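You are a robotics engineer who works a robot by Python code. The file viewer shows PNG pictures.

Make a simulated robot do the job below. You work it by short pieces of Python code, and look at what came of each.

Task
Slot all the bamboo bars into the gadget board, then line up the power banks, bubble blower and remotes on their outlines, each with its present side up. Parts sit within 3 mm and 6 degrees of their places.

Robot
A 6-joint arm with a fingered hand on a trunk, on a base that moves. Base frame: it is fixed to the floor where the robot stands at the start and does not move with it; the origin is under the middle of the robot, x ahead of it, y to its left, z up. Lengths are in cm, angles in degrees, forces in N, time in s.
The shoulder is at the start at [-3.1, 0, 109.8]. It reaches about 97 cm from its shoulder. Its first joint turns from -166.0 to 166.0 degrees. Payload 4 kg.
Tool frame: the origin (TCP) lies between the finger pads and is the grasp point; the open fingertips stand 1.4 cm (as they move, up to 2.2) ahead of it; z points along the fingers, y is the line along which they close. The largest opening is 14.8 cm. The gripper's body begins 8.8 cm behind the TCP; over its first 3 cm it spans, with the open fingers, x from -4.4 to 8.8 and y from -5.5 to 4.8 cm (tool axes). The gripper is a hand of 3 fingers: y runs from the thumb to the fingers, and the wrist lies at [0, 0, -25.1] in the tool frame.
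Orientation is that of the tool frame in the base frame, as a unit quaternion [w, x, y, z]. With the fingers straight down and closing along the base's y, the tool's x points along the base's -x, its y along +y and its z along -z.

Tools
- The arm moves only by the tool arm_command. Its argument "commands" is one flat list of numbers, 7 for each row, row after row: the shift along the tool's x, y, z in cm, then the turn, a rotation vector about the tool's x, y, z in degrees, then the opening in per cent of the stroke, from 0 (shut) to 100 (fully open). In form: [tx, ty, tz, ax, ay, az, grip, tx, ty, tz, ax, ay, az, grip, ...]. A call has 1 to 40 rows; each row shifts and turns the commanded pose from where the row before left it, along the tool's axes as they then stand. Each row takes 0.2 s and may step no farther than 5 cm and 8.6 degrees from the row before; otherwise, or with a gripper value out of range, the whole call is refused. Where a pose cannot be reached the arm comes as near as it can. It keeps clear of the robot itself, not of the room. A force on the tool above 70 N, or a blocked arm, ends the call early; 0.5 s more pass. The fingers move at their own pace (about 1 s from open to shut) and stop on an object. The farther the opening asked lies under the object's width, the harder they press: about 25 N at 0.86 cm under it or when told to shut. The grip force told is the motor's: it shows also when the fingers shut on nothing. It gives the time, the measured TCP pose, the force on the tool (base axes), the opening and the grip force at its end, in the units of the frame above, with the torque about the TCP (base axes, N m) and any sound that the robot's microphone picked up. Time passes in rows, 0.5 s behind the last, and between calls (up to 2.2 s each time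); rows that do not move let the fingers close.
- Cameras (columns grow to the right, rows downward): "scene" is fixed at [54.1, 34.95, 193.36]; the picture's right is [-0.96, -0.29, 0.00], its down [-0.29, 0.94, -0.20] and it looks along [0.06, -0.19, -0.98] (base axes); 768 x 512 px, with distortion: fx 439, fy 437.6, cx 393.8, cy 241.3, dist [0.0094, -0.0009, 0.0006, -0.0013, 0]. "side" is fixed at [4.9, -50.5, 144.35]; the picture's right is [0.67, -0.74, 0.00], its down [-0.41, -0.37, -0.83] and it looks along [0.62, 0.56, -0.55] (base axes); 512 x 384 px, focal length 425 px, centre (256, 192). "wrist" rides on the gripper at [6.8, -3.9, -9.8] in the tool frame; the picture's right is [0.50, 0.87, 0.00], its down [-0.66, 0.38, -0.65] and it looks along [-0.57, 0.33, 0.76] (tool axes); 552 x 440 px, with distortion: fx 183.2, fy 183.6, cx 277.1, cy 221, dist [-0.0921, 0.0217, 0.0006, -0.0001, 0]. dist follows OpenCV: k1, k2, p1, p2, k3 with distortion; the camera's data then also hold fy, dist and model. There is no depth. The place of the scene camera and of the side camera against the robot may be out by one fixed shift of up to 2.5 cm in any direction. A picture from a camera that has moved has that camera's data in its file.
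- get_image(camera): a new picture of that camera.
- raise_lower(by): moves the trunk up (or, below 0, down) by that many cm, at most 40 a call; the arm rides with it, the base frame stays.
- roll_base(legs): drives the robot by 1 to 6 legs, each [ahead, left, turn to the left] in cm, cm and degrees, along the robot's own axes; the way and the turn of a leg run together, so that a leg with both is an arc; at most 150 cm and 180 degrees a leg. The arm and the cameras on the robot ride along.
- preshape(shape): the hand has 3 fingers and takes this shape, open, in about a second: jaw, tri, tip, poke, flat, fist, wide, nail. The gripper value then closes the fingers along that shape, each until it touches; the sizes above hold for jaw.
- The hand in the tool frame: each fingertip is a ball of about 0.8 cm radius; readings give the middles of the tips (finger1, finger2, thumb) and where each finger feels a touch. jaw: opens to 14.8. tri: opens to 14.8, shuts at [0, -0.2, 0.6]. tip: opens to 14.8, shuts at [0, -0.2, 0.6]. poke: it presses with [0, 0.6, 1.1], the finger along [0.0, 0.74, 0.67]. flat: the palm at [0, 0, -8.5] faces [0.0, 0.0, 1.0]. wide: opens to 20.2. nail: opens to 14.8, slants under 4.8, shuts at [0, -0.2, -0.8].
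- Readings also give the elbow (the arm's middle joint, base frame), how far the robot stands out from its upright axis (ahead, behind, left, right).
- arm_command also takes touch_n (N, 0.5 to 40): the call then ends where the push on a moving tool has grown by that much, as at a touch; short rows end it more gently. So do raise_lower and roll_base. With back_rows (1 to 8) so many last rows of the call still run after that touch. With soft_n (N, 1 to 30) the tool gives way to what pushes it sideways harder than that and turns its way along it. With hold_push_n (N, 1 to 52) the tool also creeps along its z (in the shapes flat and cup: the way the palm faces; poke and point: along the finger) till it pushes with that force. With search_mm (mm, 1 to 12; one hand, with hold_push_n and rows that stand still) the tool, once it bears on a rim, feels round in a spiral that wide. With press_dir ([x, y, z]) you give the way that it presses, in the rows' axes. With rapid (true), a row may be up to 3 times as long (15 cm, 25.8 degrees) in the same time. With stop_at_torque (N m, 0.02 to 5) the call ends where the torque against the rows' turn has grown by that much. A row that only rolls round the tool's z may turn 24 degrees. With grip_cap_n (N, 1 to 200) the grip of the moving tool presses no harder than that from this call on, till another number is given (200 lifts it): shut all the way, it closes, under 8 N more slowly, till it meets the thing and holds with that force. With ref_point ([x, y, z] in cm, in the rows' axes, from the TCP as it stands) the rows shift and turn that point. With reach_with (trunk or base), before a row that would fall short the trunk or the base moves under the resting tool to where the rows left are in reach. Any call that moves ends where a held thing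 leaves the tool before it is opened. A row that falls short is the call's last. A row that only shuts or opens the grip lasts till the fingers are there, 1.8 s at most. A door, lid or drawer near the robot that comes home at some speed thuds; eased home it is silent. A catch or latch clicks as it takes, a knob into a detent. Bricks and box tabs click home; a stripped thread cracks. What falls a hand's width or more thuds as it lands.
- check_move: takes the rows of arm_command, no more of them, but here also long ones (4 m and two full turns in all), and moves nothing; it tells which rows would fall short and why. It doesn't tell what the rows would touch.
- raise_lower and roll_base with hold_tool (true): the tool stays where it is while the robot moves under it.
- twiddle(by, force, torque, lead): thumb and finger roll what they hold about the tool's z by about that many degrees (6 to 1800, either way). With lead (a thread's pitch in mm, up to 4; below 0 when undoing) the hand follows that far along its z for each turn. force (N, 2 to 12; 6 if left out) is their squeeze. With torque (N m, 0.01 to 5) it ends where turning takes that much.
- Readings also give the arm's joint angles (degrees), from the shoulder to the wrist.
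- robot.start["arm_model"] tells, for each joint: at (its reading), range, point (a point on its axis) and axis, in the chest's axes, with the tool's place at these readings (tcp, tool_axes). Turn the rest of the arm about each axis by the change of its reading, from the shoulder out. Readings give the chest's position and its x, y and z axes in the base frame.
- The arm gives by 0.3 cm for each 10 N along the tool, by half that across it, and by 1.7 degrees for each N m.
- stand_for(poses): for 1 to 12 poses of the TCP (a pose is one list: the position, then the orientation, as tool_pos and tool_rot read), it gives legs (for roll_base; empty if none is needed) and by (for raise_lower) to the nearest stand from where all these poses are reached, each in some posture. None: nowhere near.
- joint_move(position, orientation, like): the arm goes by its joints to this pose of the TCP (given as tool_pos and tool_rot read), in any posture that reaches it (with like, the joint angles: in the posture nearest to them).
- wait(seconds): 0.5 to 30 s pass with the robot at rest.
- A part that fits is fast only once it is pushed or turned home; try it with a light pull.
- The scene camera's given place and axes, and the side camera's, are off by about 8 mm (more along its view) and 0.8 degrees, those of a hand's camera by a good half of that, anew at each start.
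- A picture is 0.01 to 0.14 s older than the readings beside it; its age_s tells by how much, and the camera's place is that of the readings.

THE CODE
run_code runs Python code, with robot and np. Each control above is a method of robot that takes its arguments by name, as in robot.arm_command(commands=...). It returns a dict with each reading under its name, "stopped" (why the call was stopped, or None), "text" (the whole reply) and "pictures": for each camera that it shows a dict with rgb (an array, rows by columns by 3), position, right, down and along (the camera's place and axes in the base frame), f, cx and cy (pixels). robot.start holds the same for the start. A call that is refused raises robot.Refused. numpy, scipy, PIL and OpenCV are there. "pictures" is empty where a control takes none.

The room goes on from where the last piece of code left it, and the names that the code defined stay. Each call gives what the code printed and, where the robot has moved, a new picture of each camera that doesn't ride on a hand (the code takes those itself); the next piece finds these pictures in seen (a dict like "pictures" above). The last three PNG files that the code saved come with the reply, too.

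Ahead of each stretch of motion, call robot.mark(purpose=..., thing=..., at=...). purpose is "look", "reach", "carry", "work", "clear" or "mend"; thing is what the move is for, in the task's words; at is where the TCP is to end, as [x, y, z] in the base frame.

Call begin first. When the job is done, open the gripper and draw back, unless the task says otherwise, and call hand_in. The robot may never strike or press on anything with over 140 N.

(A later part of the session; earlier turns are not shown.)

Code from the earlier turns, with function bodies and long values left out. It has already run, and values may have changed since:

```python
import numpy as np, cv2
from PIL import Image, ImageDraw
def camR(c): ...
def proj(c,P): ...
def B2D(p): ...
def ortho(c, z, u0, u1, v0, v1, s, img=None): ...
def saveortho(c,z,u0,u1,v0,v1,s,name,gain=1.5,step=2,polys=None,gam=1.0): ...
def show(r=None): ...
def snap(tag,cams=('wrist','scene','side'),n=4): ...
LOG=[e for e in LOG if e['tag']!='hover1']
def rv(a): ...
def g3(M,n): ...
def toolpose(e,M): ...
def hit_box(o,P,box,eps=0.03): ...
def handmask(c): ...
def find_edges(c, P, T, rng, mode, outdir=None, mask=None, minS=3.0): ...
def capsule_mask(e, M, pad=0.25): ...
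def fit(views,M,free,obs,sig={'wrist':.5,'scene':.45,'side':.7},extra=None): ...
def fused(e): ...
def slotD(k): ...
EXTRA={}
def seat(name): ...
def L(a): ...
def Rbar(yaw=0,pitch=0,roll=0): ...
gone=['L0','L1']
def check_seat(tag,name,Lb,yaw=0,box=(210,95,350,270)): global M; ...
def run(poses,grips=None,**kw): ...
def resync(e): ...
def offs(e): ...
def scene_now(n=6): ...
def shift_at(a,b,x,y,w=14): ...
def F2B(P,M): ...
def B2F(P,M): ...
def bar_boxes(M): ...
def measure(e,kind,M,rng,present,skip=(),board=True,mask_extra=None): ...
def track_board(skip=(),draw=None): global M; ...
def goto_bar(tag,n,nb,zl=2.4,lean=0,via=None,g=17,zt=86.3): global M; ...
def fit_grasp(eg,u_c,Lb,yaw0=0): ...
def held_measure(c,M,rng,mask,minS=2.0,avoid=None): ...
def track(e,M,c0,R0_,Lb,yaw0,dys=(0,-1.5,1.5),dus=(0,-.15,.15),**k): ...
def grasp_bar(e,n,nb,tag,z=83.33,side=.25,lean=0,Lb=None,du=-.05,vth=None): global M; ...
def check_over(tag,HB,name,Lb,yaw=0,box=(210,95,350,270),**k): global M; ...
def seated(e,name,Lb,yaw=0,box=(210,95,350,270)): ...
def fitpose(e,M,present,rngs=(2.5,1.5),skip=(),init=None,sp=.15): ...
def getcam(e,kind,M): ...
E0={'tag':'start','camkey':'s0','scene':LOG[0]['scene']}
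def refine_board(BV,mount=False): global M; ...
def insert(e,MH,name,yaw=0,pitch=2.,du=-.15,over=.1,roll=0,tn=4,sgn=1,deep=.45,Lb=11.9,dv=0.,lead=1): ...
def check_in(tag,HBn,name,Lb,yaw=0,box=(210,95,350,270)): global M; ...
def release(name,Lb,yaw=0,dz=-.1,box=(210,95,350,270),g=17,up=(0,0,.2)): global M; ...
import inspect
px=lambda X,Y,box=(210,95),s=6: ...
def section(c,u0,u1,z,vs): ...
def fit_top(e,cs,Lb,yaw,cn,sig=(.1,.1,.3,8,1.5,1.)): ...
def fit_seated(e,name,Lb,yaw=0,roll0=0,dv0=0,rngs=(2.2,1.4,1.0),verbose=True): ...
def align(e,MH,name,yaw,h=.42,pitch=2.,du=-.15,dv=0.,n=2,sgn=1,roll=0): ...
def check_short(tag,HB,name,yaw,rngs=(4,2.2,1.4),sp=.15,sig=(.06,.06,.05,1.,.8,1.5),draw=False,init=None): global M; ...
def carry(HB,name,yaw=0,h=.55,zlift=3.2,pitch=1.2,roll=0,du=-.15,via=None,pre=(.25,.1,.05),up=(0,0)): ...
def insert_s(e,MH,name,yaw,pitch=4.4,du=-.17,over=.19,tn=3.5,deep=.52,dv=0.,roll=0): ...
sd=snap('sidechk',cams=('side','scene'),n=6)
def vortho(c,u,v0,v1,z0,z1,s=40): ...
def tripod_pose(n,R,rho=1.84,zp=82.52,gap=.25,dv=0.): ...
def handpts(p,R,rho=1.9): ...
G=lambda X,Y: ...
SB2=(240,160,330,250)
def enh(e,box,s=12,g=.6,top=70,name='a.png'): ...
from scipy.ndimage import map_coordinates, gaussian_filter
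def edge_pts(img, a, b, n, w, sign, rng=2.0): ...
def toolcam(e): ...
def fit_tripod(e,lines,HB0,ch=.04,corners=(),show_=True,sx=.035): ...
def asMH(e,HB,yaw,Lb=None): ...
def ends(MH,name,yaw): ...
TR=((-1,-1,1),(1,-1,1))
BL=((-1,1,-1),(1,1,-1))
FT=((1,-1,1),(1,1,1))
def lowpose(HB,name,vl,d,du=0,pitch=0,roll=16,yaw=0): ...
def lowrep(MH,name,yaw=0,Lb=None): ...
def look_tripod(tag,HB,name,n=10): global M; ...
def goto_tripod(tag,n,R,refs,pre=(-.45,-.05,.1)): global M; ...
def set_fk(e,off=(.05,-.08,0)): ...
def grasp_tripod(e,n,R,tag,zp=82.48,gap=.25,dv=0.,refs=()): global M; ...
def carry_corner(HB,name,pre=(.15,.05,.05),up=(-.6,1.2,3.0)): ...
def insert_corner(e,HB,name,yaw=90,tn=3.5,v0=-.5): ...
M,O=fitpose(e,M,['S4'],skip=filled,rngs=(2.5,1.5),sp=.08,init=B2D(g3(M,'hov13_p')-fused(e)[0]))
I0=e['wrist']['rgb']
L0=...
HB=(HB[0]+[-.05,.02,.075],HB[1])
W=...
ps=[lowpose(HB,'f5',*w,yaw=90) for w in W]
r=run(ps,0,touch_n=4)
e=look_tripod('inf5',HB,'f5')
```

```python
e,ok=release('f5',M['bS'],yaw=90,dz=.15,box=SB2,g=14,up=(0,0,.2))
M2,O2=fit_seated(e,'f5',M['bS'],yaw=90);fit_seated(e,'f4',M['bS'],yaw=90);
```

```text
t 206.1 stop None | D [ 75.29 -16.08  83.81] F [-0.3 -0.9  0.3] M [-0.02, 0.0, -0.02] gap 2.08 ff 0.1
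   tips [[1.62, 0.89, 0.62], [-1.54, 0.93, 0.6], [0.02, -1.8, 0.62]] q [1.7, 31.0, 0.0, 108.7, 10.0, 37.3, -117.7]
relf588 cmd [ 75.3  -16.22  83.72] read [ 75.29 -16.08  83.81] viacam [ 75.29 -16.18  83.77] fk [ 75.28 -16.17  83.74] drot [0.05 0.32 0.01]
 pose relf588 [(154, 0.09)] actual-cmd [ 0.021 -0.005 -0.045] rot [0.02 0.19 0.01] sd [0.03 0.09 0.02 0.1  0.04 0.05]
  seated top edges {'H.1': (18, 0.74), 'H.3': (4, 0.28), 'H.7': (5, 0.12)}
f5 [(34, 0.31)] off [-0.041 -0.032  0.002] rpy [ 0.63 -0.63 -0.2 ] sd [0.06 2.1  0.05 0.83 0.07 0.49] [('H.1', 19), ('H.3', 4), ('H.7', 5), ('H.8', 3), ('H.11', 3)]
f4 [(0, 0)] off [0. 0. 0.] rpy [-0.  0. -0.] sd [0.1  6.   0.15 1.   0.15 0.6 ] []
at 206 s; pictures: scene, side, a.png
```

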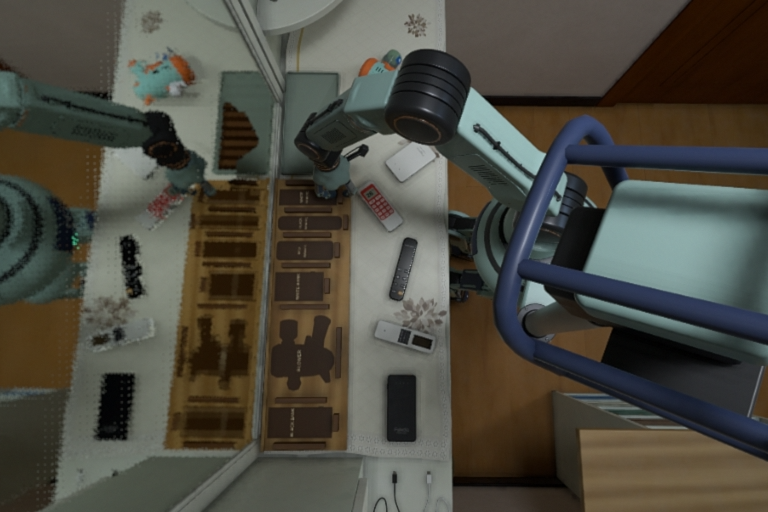

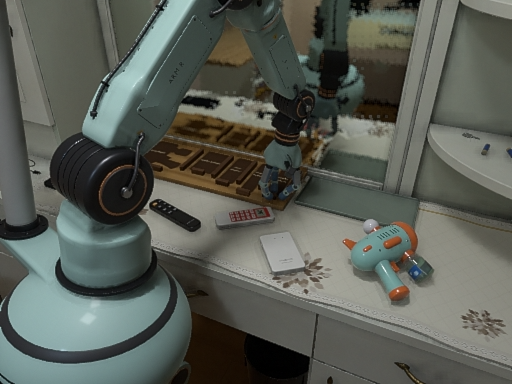

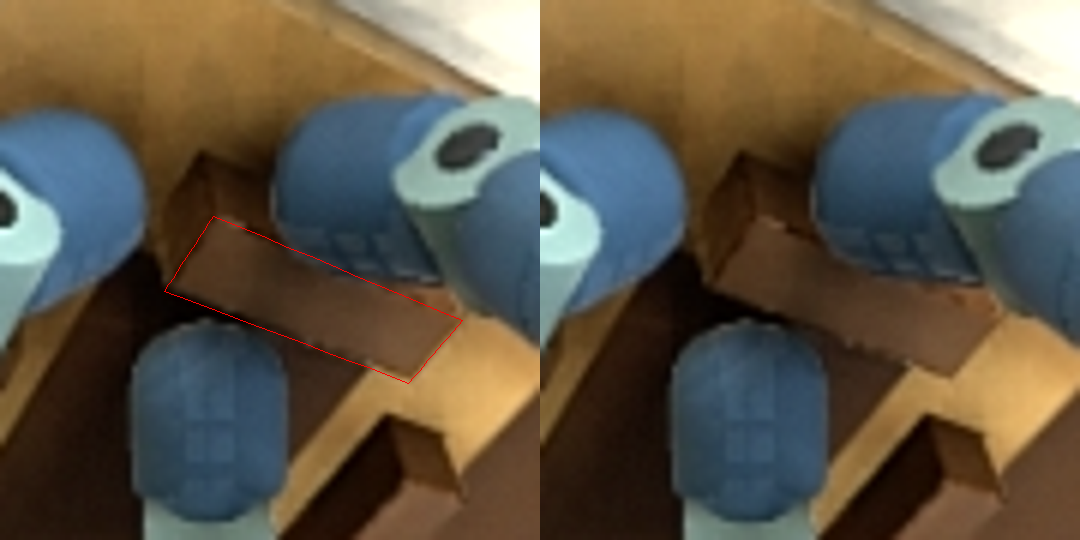

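```python
seat('f5');resync(e);eLast=e
T_=lambda t:[x for x in LOG if x['tag']==t][-1]
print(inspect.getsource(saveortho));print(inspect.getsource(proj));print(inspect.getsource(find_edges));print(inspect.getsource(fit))
E1=T_('sidechk');E1['camkey_scene']=1
csc=dict(getcam(LOG[0],'scene',M));csd=dict(getcam(LOG[0],'side',M))
print(LOG[0].keys(),LOG[1].keys(),LOG[0].get('camkey'),LOG[1].get('camkey'),[k for k in M if k[:2] in('sc','sd','s0')])
Image.fromarray(np.clip(LOG[1]['wrist']['rgb']*1.3,0,255).astype(np.uint8)).resize((1656,1320),Image.BICUBIC).save('a.png')
sd=snap('g_all',cams=('side','scene'),n=16)
Image.fromarray(np.clip(sd['side']['rgb'][170:320,130:450]*1.4,0,255).astype(np.uint8)).resize((320*5,150*5),Image.LANCZOS).save('b.png')
```

```text
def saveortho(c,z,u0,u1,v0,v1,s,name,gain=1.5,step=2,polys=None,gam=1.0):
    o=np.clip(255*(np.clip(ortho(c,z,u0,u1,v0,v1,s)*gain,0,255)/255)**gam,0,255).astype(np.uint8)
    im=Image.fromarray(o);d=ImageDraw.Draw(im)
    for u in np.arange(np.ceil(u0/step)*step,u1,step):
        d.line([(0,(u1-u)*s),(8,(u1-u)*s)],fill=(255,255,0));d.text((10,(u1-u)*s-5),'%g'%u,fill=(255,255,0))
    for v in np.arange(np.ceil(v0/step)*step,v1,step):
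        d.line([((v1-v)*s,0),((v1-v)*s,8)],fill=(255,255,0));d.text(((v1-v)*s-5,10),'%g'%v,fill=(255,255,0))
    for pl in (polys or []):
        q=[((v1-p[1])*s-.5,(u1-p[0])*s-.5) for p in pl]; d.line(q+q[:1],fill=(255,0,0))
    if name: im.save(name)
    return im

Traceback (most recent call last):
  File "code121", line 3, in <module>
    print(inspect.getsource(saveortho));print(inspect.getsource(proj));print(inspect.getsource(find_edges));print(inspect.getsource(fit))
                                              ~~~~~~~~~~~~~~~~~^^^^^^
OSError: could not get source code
at 206 s; pictures: none, as the robot has not moved
```

```python
print(LOG[0].keys(),LOG[1].keys(),LOG[0].get('camkey'),LOG[1].get('camkey'),[k for k in M if k[:2] in('sc','sd','s0')])
Image.fromarray(np.clip(LOG[1]['wrist']['rgb']*1.3,0,255).astype(np.uint8)).resize((1656,1320),Image.BICUBIC).save('a.png')
sd=snap('g_all',cams=('side','scene'),n=16)
Image.fromarray(np.clip(sd['side']['rgb'][170:320,130:450]*1.4,0,255).astype(np.uint8)).resize((320*5,150*5),Image.LANCZOS).save('b.png')
```

```text
dict_keys(['tag', 'state', 'wrist', 'scene', 'side', 'cmd']) dict_keys(['tag', 'state', 'wrist', 'scene', 'side', 'cmd']) None None ['scpx', 'scrx', 'sdpx', 'sdrx', 'scpy', 'scry', 'sdpy', 'sdry', 'scpz', 'scrz', 'sdpz', 'sdrz', 's0px', 's0rx', 's0py', 's0ry', 's0pz', 's0rz']
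at 206 s; pictures: a.png, b.png
```

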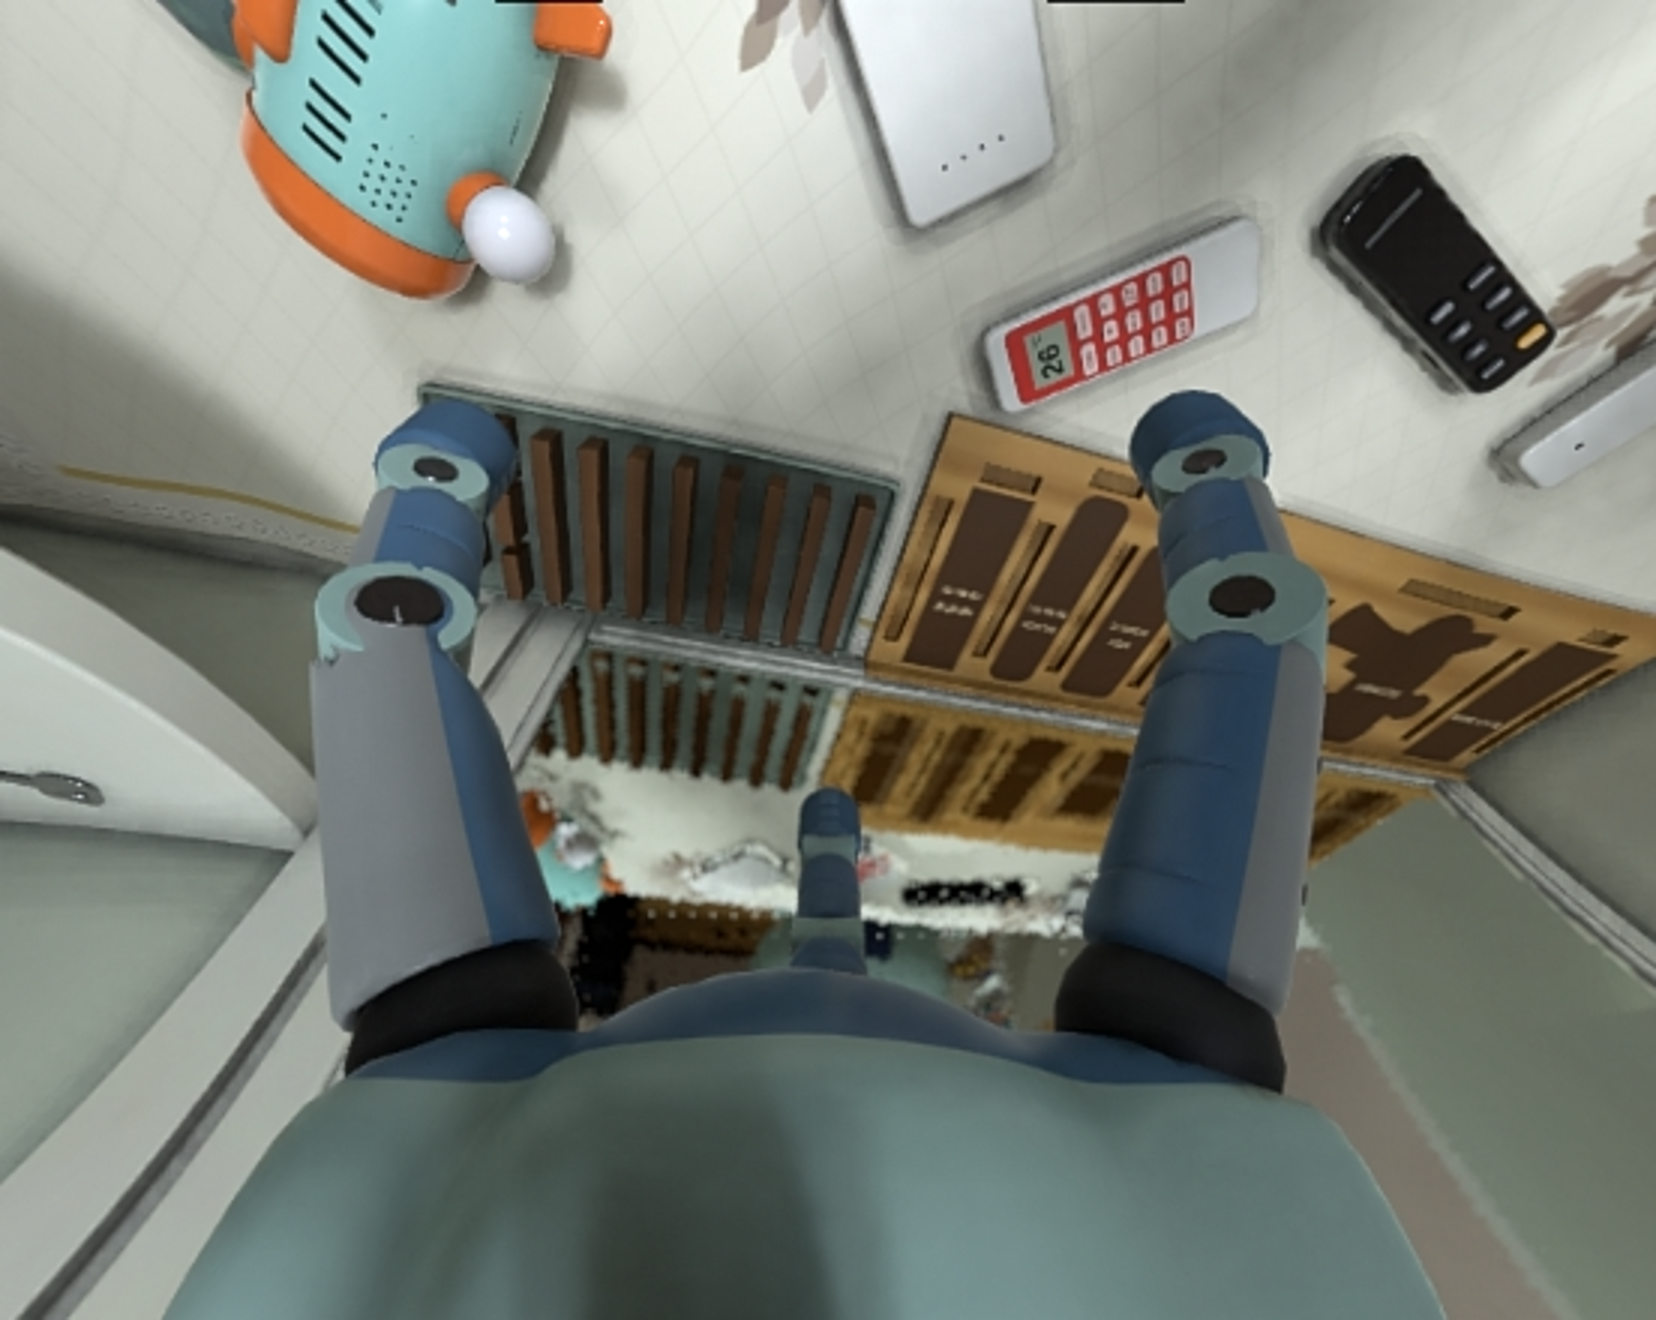

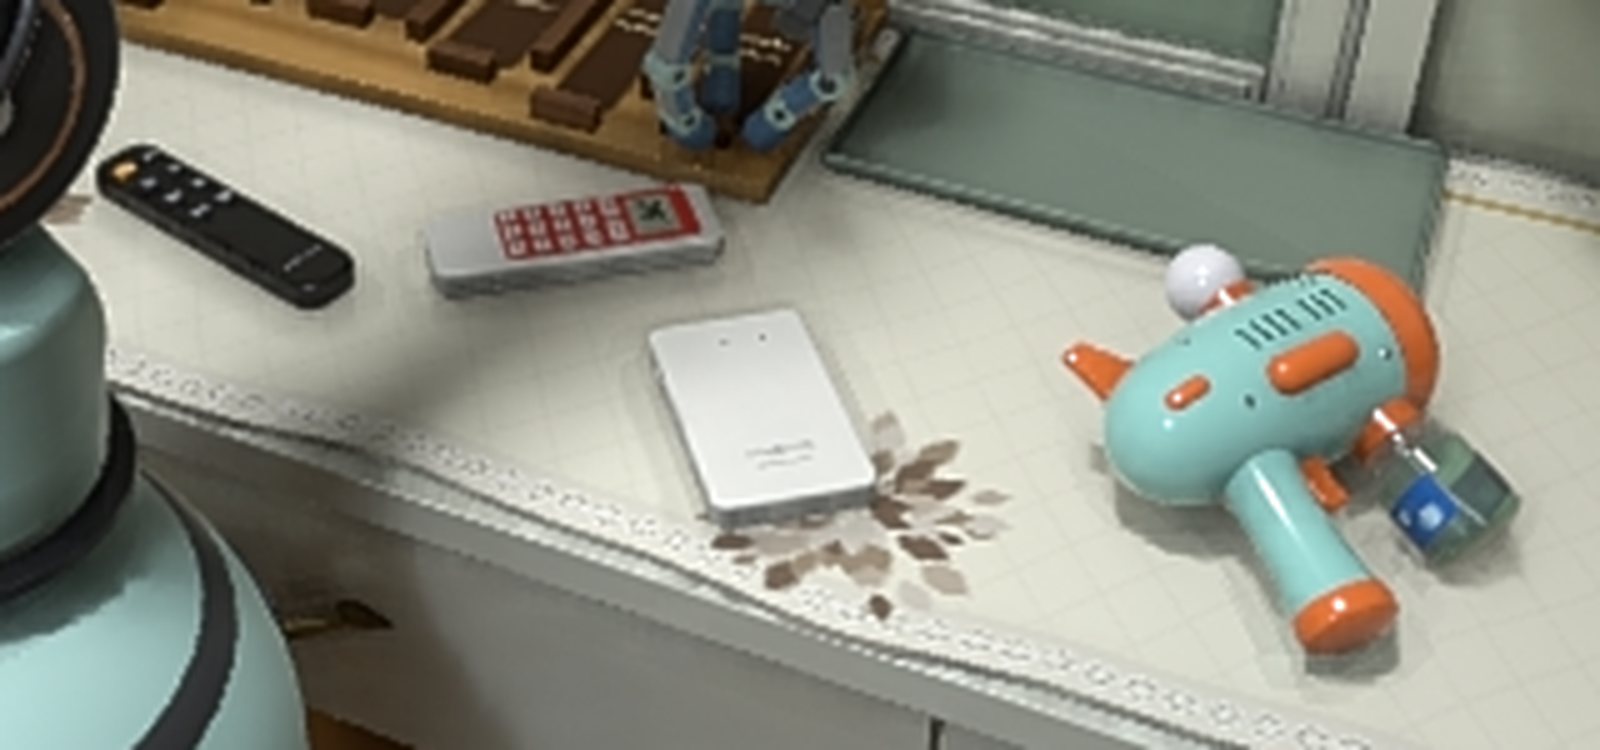

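```python
import io,contextlib
def fortho(c,z,u0,u1,v0,v1,s,Mx,img=None):
    uu=u1-(np.arange(int((u1-u0)*s))+.5)/s;vv=v1-(np.arange(int((v1-v0)*s))+.5)/s;V,U=np.meshgrid(vv,uu);P=F2B(np.stack([U,V,np.full_like(U,z)],-1),Mx)
    Q=(P-c['position'])@camR(c).T;m=proj(c,P).astype(np.float32);o=cv2.remap((c['rgb'] if img is None else img).astype(np.float32),m[...,0],m[...,1],cv2.INTER_CUBIC)
    ok=(Q[...,2]>2)&(np.hypot(Q[...,0],Q[...,1])<1.9*Q[...,2])&(m[...,0]>2)&(m[...,0]<c['rgb'].shape[1]-3)&(m[...,1]>4)&(m[...,1]<c['rgb'].shape[0]-3)
    res=np.hypot(*[np.linalg.norm(np.gradient(m,axis=a),axis=2) for a in(0,1)]);ar=np.minimum(*[np.linalg.norm(np.gradient(m,axis=a),axis=2) for a in(0,1)])
    return o,ok,ar*s,m,P
order=['s6','s5','s4','s3','s2','s1','s0','f0','f1','f2','f3','f4','f5']
VW={'ins6':1,'in5':2,'in4':3,'in3':4,'in2':5,'over2':5,'in1':6,'over1':6,'ov7':7,'overf0':8,'relf054':8,'overf1':9,'relf161':9,'overf2':10,'relf268':10,'overf3':11,'overf4':12,'overf5':13}
MB=dict(M);VC={}
for t,k in VW.items():
    ee=T_(t);done=order[:k-1];old=B2D(g3(M,t+'_p')-fused(ee)[0])
    pv=B2D(toolpose(ee,M)[0])[1];ini=old+(np.array([.2-.008*pv,.05,0]) if k<12 else 0)
    with contextlib.redirect_stdout(io.StringIO()) as s_:
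        MB,O=fitpose(ee,MB,['Z'+n for n in done],skip=done+[order[k-1]],rngs=(6,3,1.6,1.3),init=ini,sp=.4)
    print(s_.getvalue().strip()[:90]);VC[t]=(ee,getcam(ee,'wrist',MB),done)
def mosaic(u0,u1,v0,v1,s,tags):
    acc=0;W=0
    for t in tags:
        ee,c,done=VC[t];o,ok,rs,m,P=fortho(c,M['zb'],u0,u1,v0,v1,s,MB)
        hm=(capsule_mask(ee,MB,.35)|handmask(c)).astype(np.uint8);ok&=cv2.remap(hm,m[...,0],m[...,1],cv2.INTER_NEAREST)==0
        oD=B2F(c['position'],MB);PF=B2F(P.reshape(-1,3),MB);k=VW[t];nm=order[k-1]
        bx=[EXTRA['Z'+n] for n in done]+[(EXTRA['Z'+nm][0]+[0,0,.6],EXTRA['Z'+nm][1]+[.5,.9,.8],EXTRA['Z'+nm][2])]
        for b in bx: ok&=~hit_box(oD,PF,(b[0],b[1]+.08,b[2]))[0].reshape(ok.shape)
        lum=o.sum(2,keepdims=True)+10;w=(ok*rs**6)[...,None];acc=acc+w*o;W=W+w
    return acc/np.maximum(W,1e-9)
def savegrid(o,u0,u1,v0,v1,s,name,gain=2,polys=(),gam=.8,step=1):
    im=Image.fromarray(np.clip(255*(np.clip(o*gain,0,255)/255)**gam,0,255).astype(np.uint8));d=ImageDraw.Draw(im)
    for u in np.arange(np.ceil(u0),u1,step): d.line([(0,(u1-u)*s),(8,(u1-u)*s)],fill=(255,255,0));d.text((10,(u1-u)*s-5),'%g'%u,fill=(255,255,0))
    for v in np.arange(np.ceil(v0),v1,step): d.line([((v1-v)*s,0),((v1-v)*s,8)],fill=(255,255,0));d.text(((v1-v)*s-5,10),'%g'%v,fill=(255,255,0))
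    for pl in polys: q=[((v1-p[1])*s-.5,(u1-p[0])*s-.5) for p in pl];d.line(q+q[:1],fill=(255,0,0))
    im.save(name)
o=mosaic(71,93,-20,15,44,list(VW));savegrid(o,71,93,-20,15,44,'a.png')
o2=mosaic(71,93,13,48,44,list(VW));savegrid(o2,71,93,13,48,44,'b.png')
```

```text
pose ins6 [(288, 0.14)] actual-cmd [ 0.662 -0.1   -0.136] rot [0.06 0.16 0.72] sd [0.01 0.
pose in5 [(496, 0.14)] actual-cmd [ 0.39   0.017 -0.017] rot [ 0.1  -0.89  0.17] sd [0.   
pose in4 [(472, 0.17)] actual-cmd [0.324 0.005 0.099] rot [-0.11  0.48  0.48] sd [0.01 0.0
pose in3 [(505, 0.16)] actual-cmd [ 0.2   -0.019  0.089] rot [ 0.31 -0.13  0.37] sd [0.01 
pose in2 [(409, 0.14)] actual-cmd [ 0.157  0.08  -0.017] rot [-0.14 -0.06  0.56] sd [0.01 
pose over2 [(438, 0.13)] actual-cmd [ 0.107 -0.031  0.288] rot [0.37 0.18 0.13] sd [0.01 0
pose in1 [(134, 0.08)] actual-cmd [-0.065  0.009 -0.184] rot [-0.05  0.12  0.48] sd [0.01 
pose over1 [(136, 0.08)] actual-cmd [-0.34  -0.037  0.188] rot [-0.17  0.09  0.5 ] sd [0.0
pose ov7 [(175, 0.15)] actual-cmd [-0.336  0.008 -0.065] rot [0.04 0.3  0.3 ] sd [0.01 0.1
pose overf0 [(183, 0.19)] actual-cmd [-0.346 -0.126 -0.312] rot [-0.11  0.2   0.69] sd [0.
pose relf054 [(150, 0.17)] actual-cmd [ 0.038  0.09  -0.113] rot [-0.06  0.03  0.17] sd [0
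pose overf1 [(141, 0.2)] actual-cmd [-0.585 -0.151 -0.306] rot [ 0.2  -0.4   0.41] sd [0.0
pose relf161 [(132, 0.17)] actual-cmd [ 0.123  0.057 -0.096] rot [ 0.49 -0.21  0.48] sd [0
pose overf2 [(202, 0.15)] actual-cmd [-0.118  0.032  0.195] rot [0.02 0.37 0.39] sd [0.01 
pose relf268 [(183, 0.12)] actual-cmd [ 0.092 -0.002 -0.07 ] rot [ 0.3  -0.35  0.36] sd [0
pose overf3 [(442, 0.23)] actual-cmd [ 0.214  0.131 -0.071] rot [-0.09 -0.08 -0.17] sd [0.
pose overf4 [(236, 0.14)] actual-cmd [-0.354 -0.09  -0.108] rot [-0.1  -0.15 -0.03] sd [0.
pose overf5 [(132, 0.11)] actual-cmd [-0.025 -0.066  0.069] rot [-0.04 -0.16 -0.31] sd [0.
numpy/linalg/_linalg.py:2828: RuntimeWarning: overflow encountered in multiply
  s = (x.conj() * x).real
numpy/linalg/_linalg.py:2829: RuntimeWarning: overflow encountered in reduce
  return sqrt(add.reduce(s, axis=axis, keepdims=keepdims))
code123:25: RuntimeWarning: overflow encountered in power
  lum=o.sum(2,keepdims=True)+10;w=(ok*rs**6)[...,None];acc=acc+w*o;W=W+w
code123:25: RuntimeWarning: invalid value encountered in multiply
  lum=o.sum(2,keepdims=True)+10;w=(ok*rs**6)[...,None];acc=acc+w*o;W=W+w
code123:28: RuntimeWarning: invalid value encountered in cast
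  im=Image.fromarray(np.clip(255*(np.clip(o*gain,0,255)/255)**gam,0,255).astype(np.uint8));d=ImageDraw.Draw(im)
at 206 s; pictures: a.png, b.png
```

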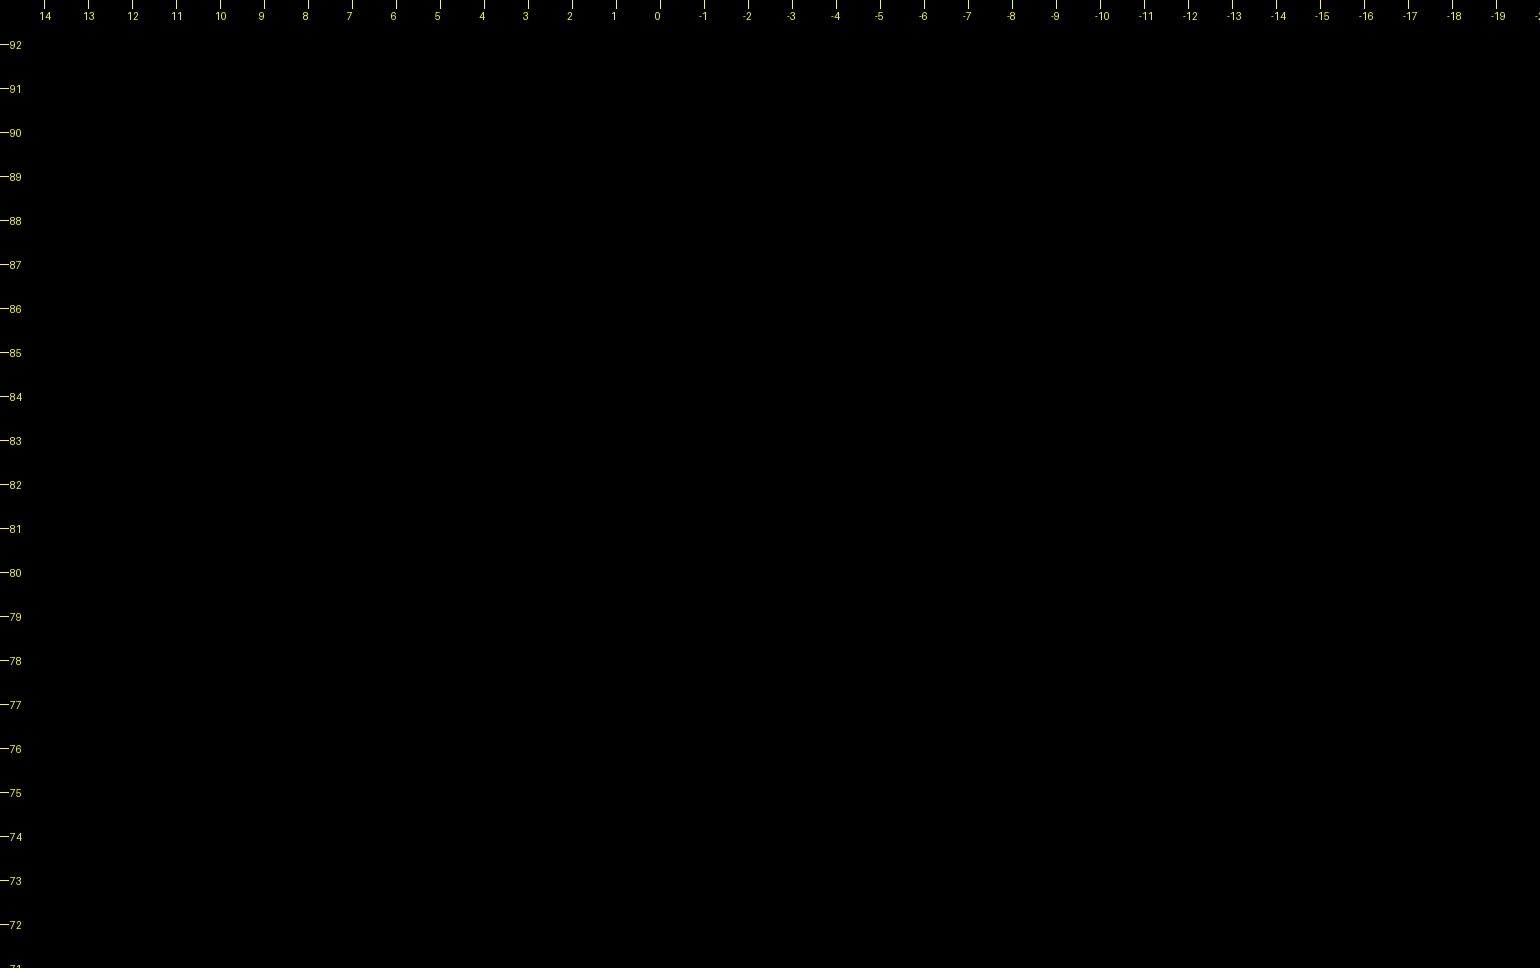

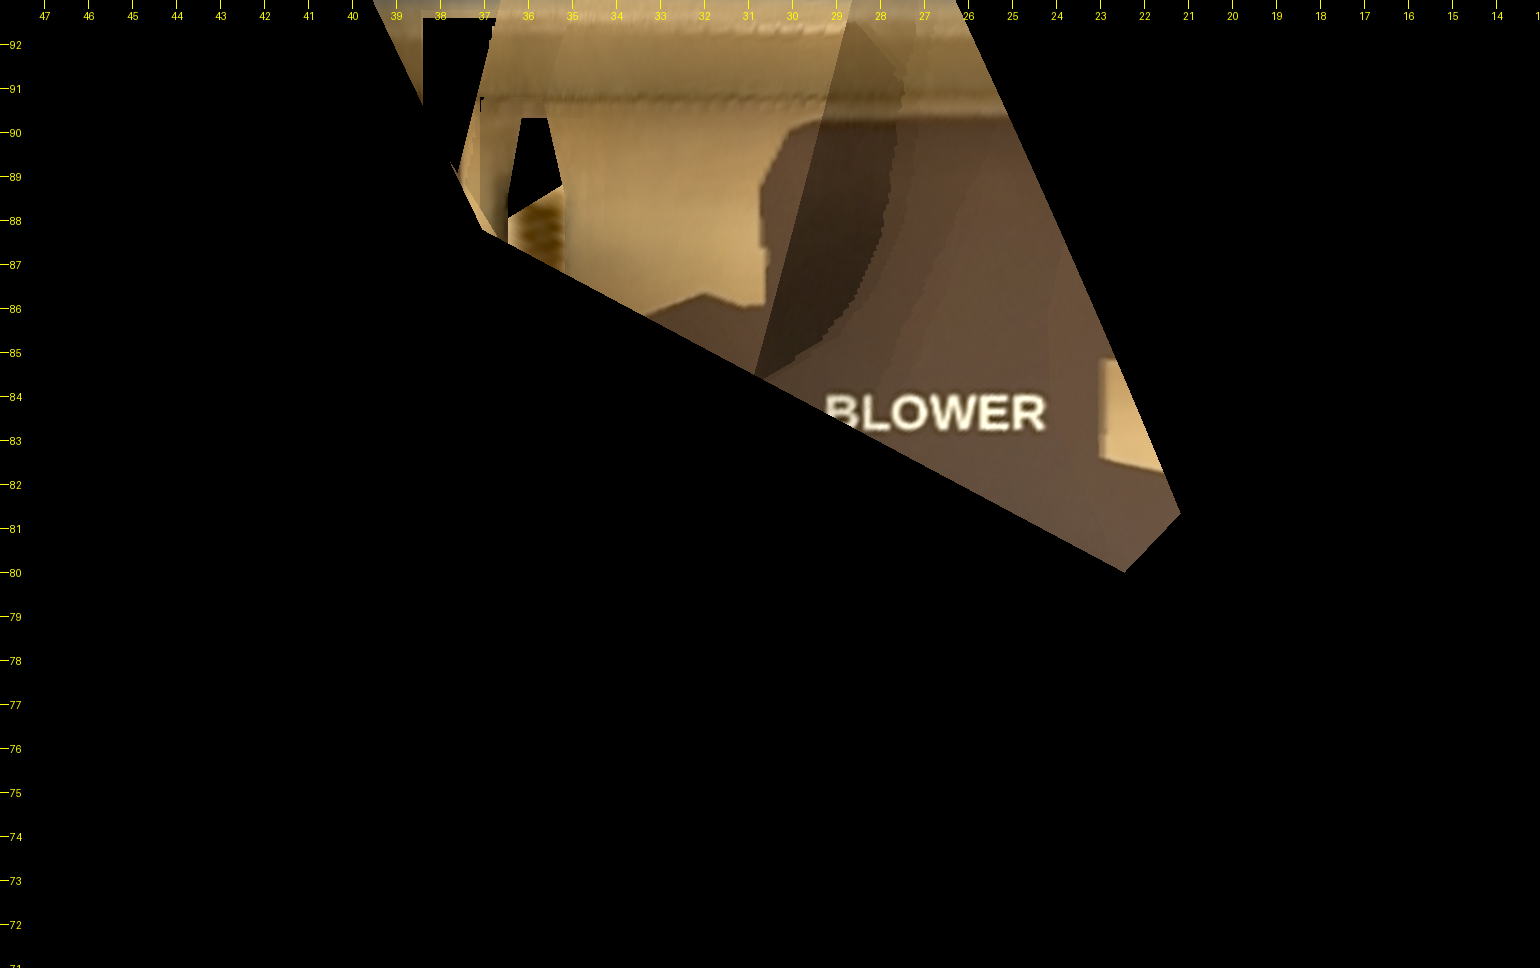

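```python
import warnings;warnings.filterwarnings('ignore')
def mosaic(u0,u1,v0,v1,s,tags):
    acc=0;W=0
    for t in tags:
        ee,c,done=VC[t];o,ok,rs,m,P=fortho(c,M['zb'],u0,u1,v0,v1,s,MB)
        if not ok.any(): continue
        m=np.nan_to_num(np.clip(m,-1e4,1e4));hm=(capsule_mask(ee,MB,.35)|handmask(c)).astype(np.uint8);ok&=cv2.remap(hm,m[...,0],m[...,1],cv2.INTER_NEAREST)==0
        oD=B2F(c['position'],MB);PF=B2F(P.reshape(-1,3),MB);k=VW[t];nm=order[k-1]
        bx=[EXTRA['Z'+n] for n in done]+[(EXTRA['Z'+nm][0]+[0,0,.6],EXTRA['Z'+nm][1]+[.5,.9,.8],EXTRA['Z'+nm][2])]
        for b in bx: ok&=~hit_box(oD,PF,(b[0],b[1]+.08,b[2]))[0].reshape(ok.shape)
        w=np.where(ok,np.clip(np.nan_to_num(rs),0,30).astype(float)**5,0)[...,None];acc=acc+w*np.nan_to_num(o);W=W+w
    return acc/np.maximum(W,1e-9)
o=mosaic(71,93,-20,15,44,list(VW));savegrid(o,71,93,-20,15,44,'a.png')
o2=mosaic(71,93,13,48,44,list(VW));savegrid(o2,71,93,13,48,44,'b.png')
```

```text
at 206 s; pictures: a.png, b.png
```

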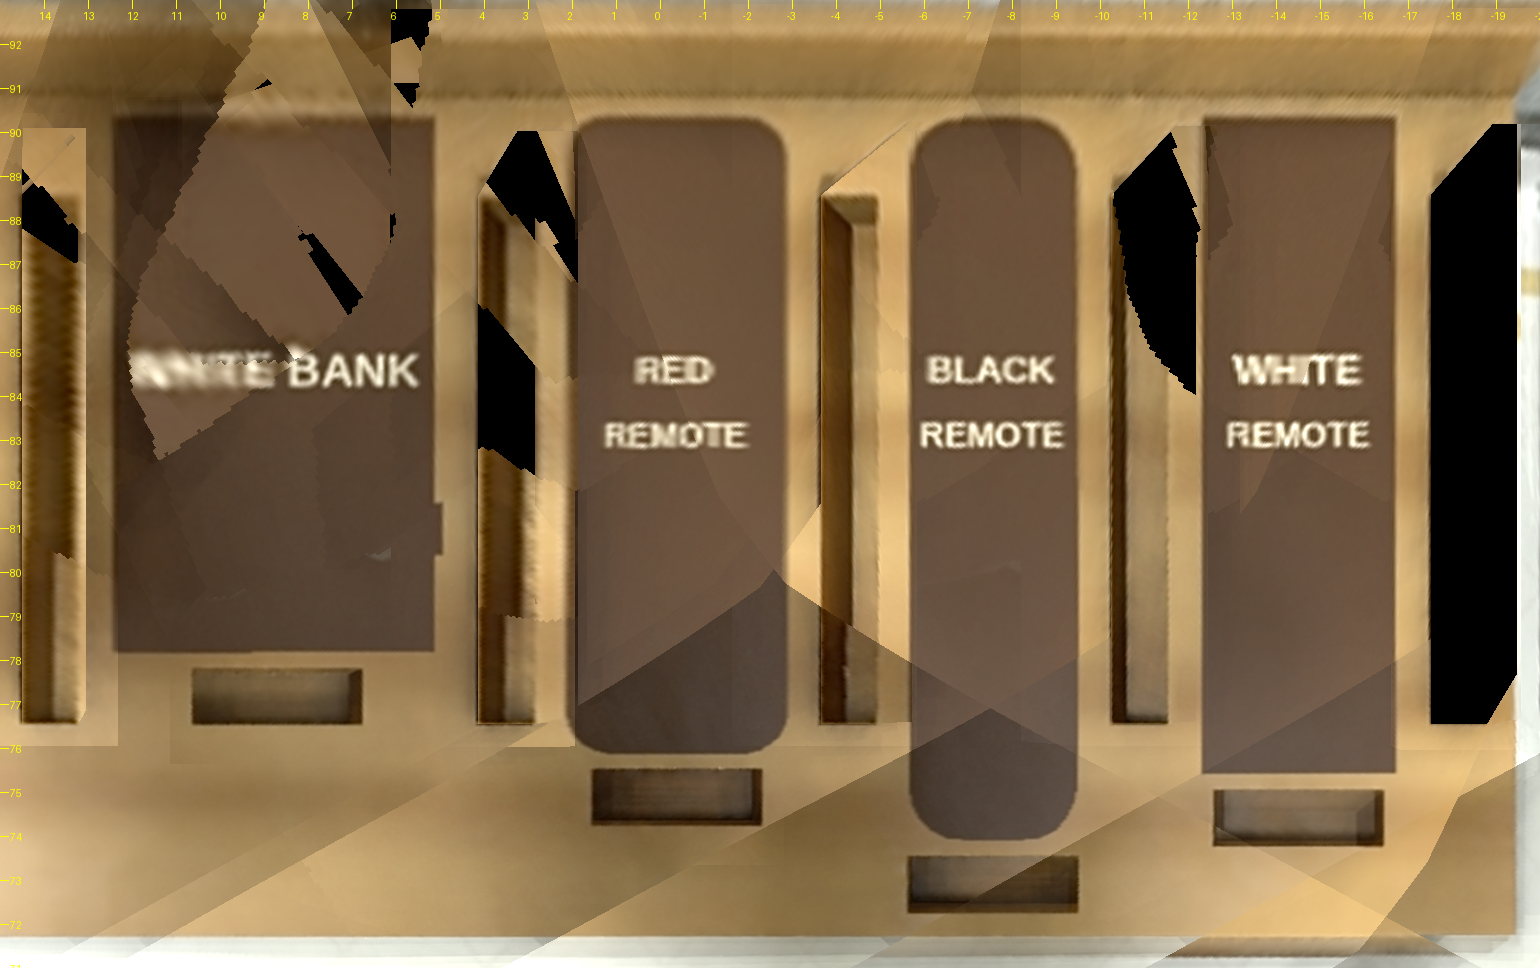

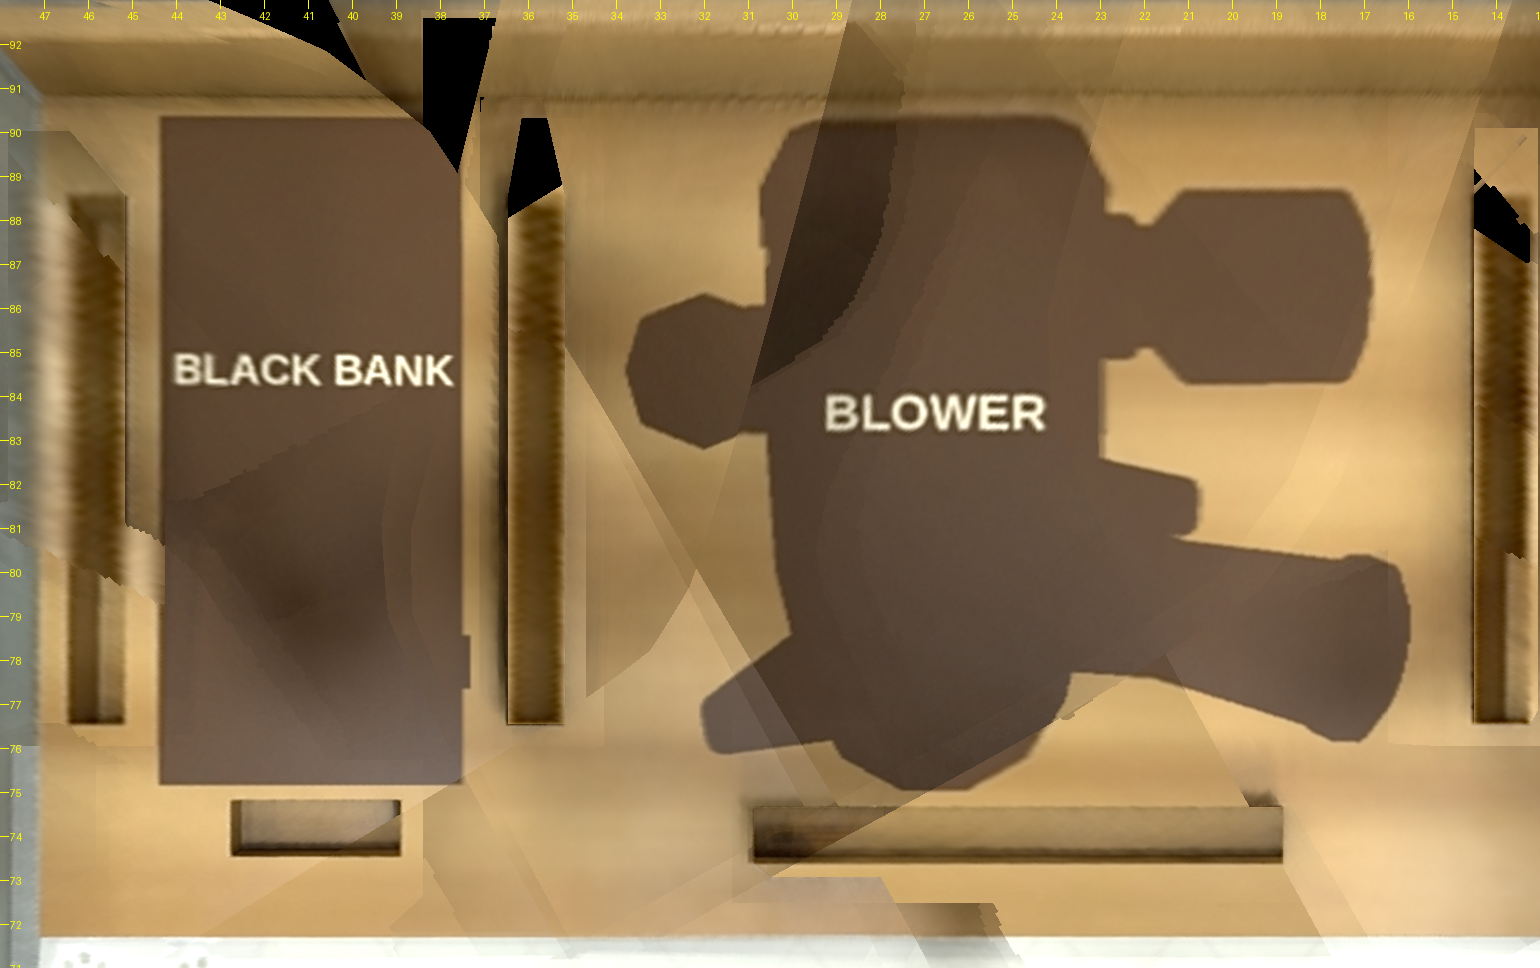

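```python
def fixedcam(e,kind):
    c=dict(getcam(LOG[0],kind,M));c['rgb']=e[kind]['rgb'];return c
E2=T_('sidechk');sc0=getcam(LOG[0],'scene',M)
es={'tag':'sc','scene':T_('g_all')['scene']};print(np.round(getcam(es,'scene',M)['position'],2),np.round(sc0['position'],2), E0.get('camkey'), np.round(getcam(E0,'scene',M)['position'],2))
cS=getcam(es,'scene',M);cD=fixedcam(T_('g_all'),'side')
o=ortho(cS,82.4,48,72,-34,48,20);savegrid(o,48,72,-34,48,20,'a.png',gain=1.6,step=2)
tags=['overf0','overf1','overf2','hov9']
ims=[np.clip(255*(np.clip(T_(t)['wrist']['rgb']*1.5,0,255)/255)**.7,0,255).astype(np.uint8) for t in tags]
Image.fromarray(np.concatenate([np.concatenate(ims[:2],1),np.concatenate(ims[2:],1)],0)).resize((1656,1320),Image.BICUBIC).save('b.png')
```

```text
[ 53.25  35.07 192.09] [ 53.25  35.07 192.09] s0 [ 52.91  34.81 191.93]
at 206 s; pictures: a.png, b.png
```

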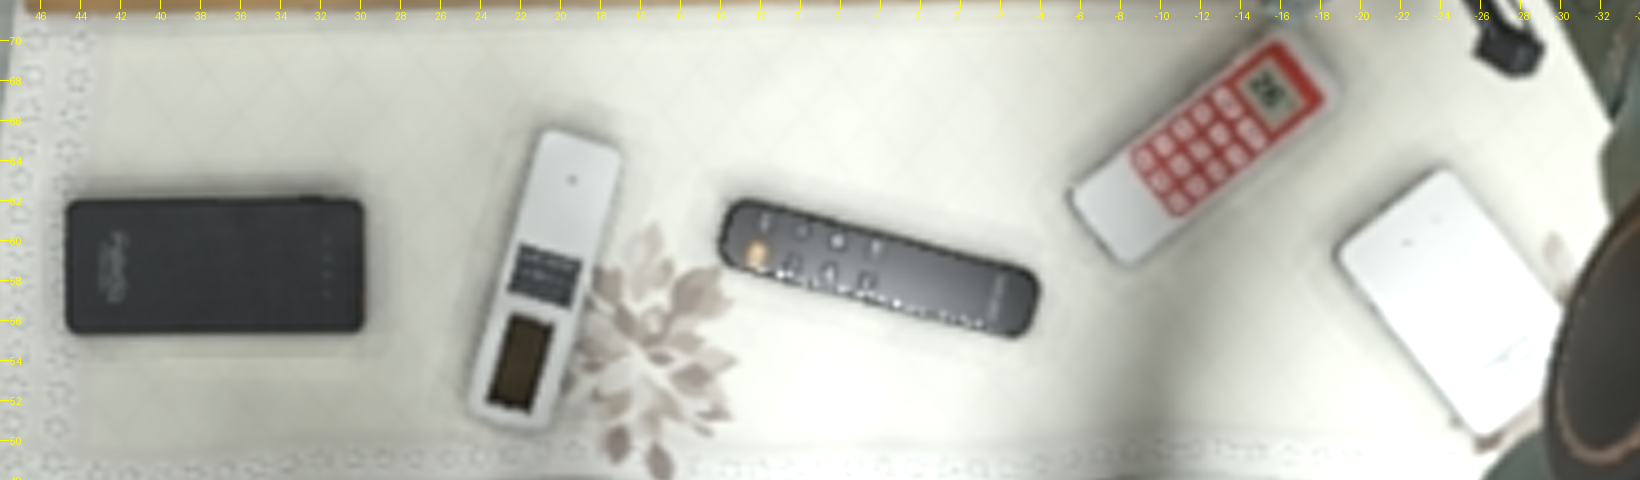

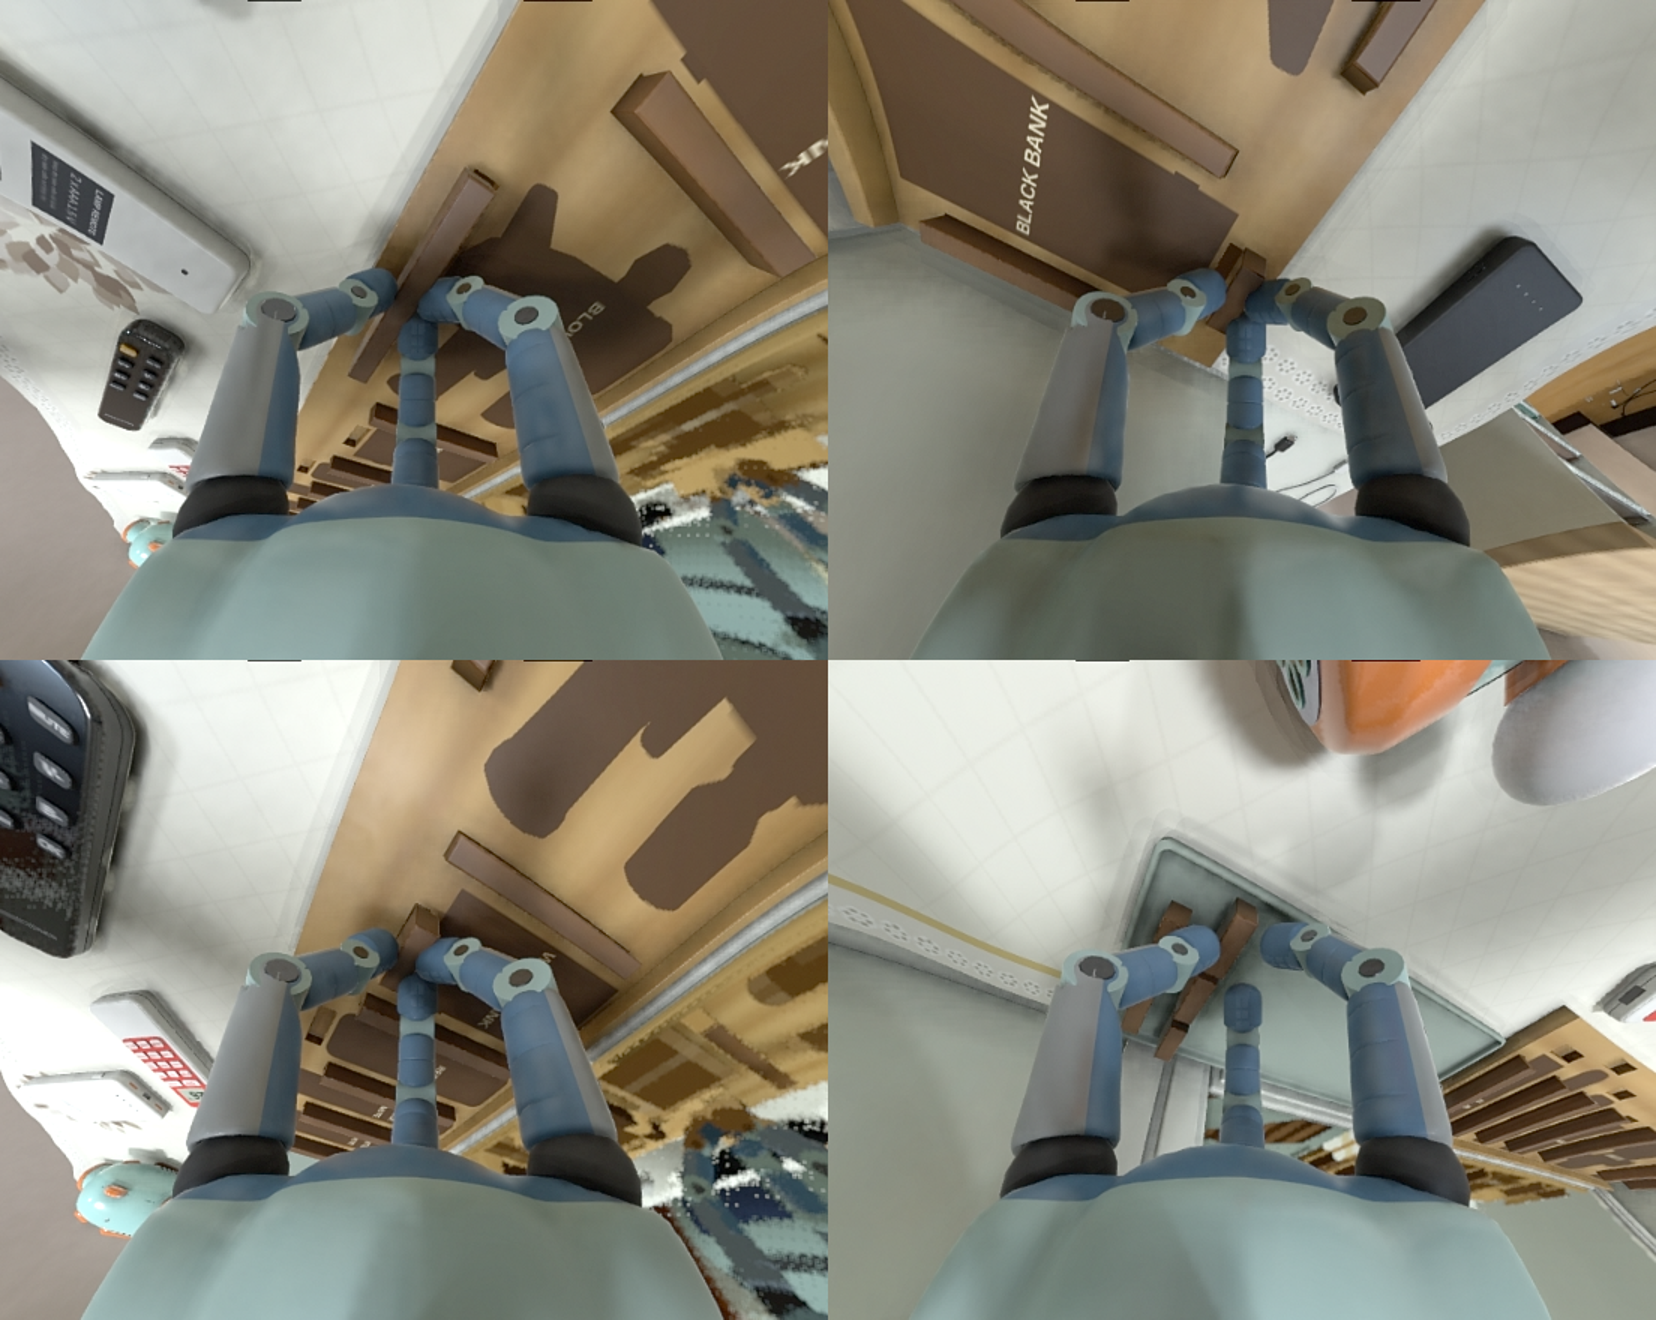

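```python
rows=[]
for (u0,u1,tg) in[(87.5,91,['in5','in4','in3','ins6','overf5','overf4','overf3']),(73.2,77.2,['in5','in4','in3','ins6','overf5','overf4','overf3'])]:
    rows.append(mosaic(u0,u1,-17.5,3,80,tg))
savegrid(np.concatenate(rows,0),83.5,91,-17.5,3,80,'a.png',gain=2.2)
o=mosaic(73,91,-17.5,3,40,['in5','in4','in3','overf5','overf4','overf3'])
g_=o[...,0]-o[...,2]*1.0;g_=g_/(o.sum(2)+5)
for k,(v0,v1) in {2:(-2.9,2.11),3:(-9.49,-5.67),4:(-16.7,-12.31)}.items():
    out=[]
    for u in(77.5,79,81,86,88,89):
        row=gaussian_filter(o[...,0],1.5)[int((91-u)*40)-8:int((91-u)*40)+8].mean(0);d=np.gradient(row);vv=3-(np.arange(len(row))+.5)/40
        a=vv[np.argmin(np.where(abs(vv-v1)<.25,d,9))];b=vv[np.argmax(np.where(abs(vv-v0)<.25,d,-9))];out.append((u,round(a,2),round(b,2)))
    print(k,np.array(out).tolist())
```

```text
2 [[77.5, 2.14, -2.91], [79.0, 2.14, -2.91], [81.0, 2.14, -2.91], [86.0, 2.11, -2.91], [88.0, 2.34, -3.11], [89.0, 1.96, -2.74]]
3 [[77.5, -5.64, -9.51], [79.0, -5.66, -9.51], [81.0, -5.71, -9.51], [86.0, -5.71, -9.49], [88.0, -5.71, -9.49], [89.0, -5.71, -9.49]]
4 [[77.5, -12.31, -16.74], [79.0, -12.31, -16.71], [81.0, -12.31, -16.71], [86.0, -12.34, -16.71], [88.0, -12.36, -16.71], [89.0, -12.36, -16.71]]
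at 206 s; pictures: a.png
```

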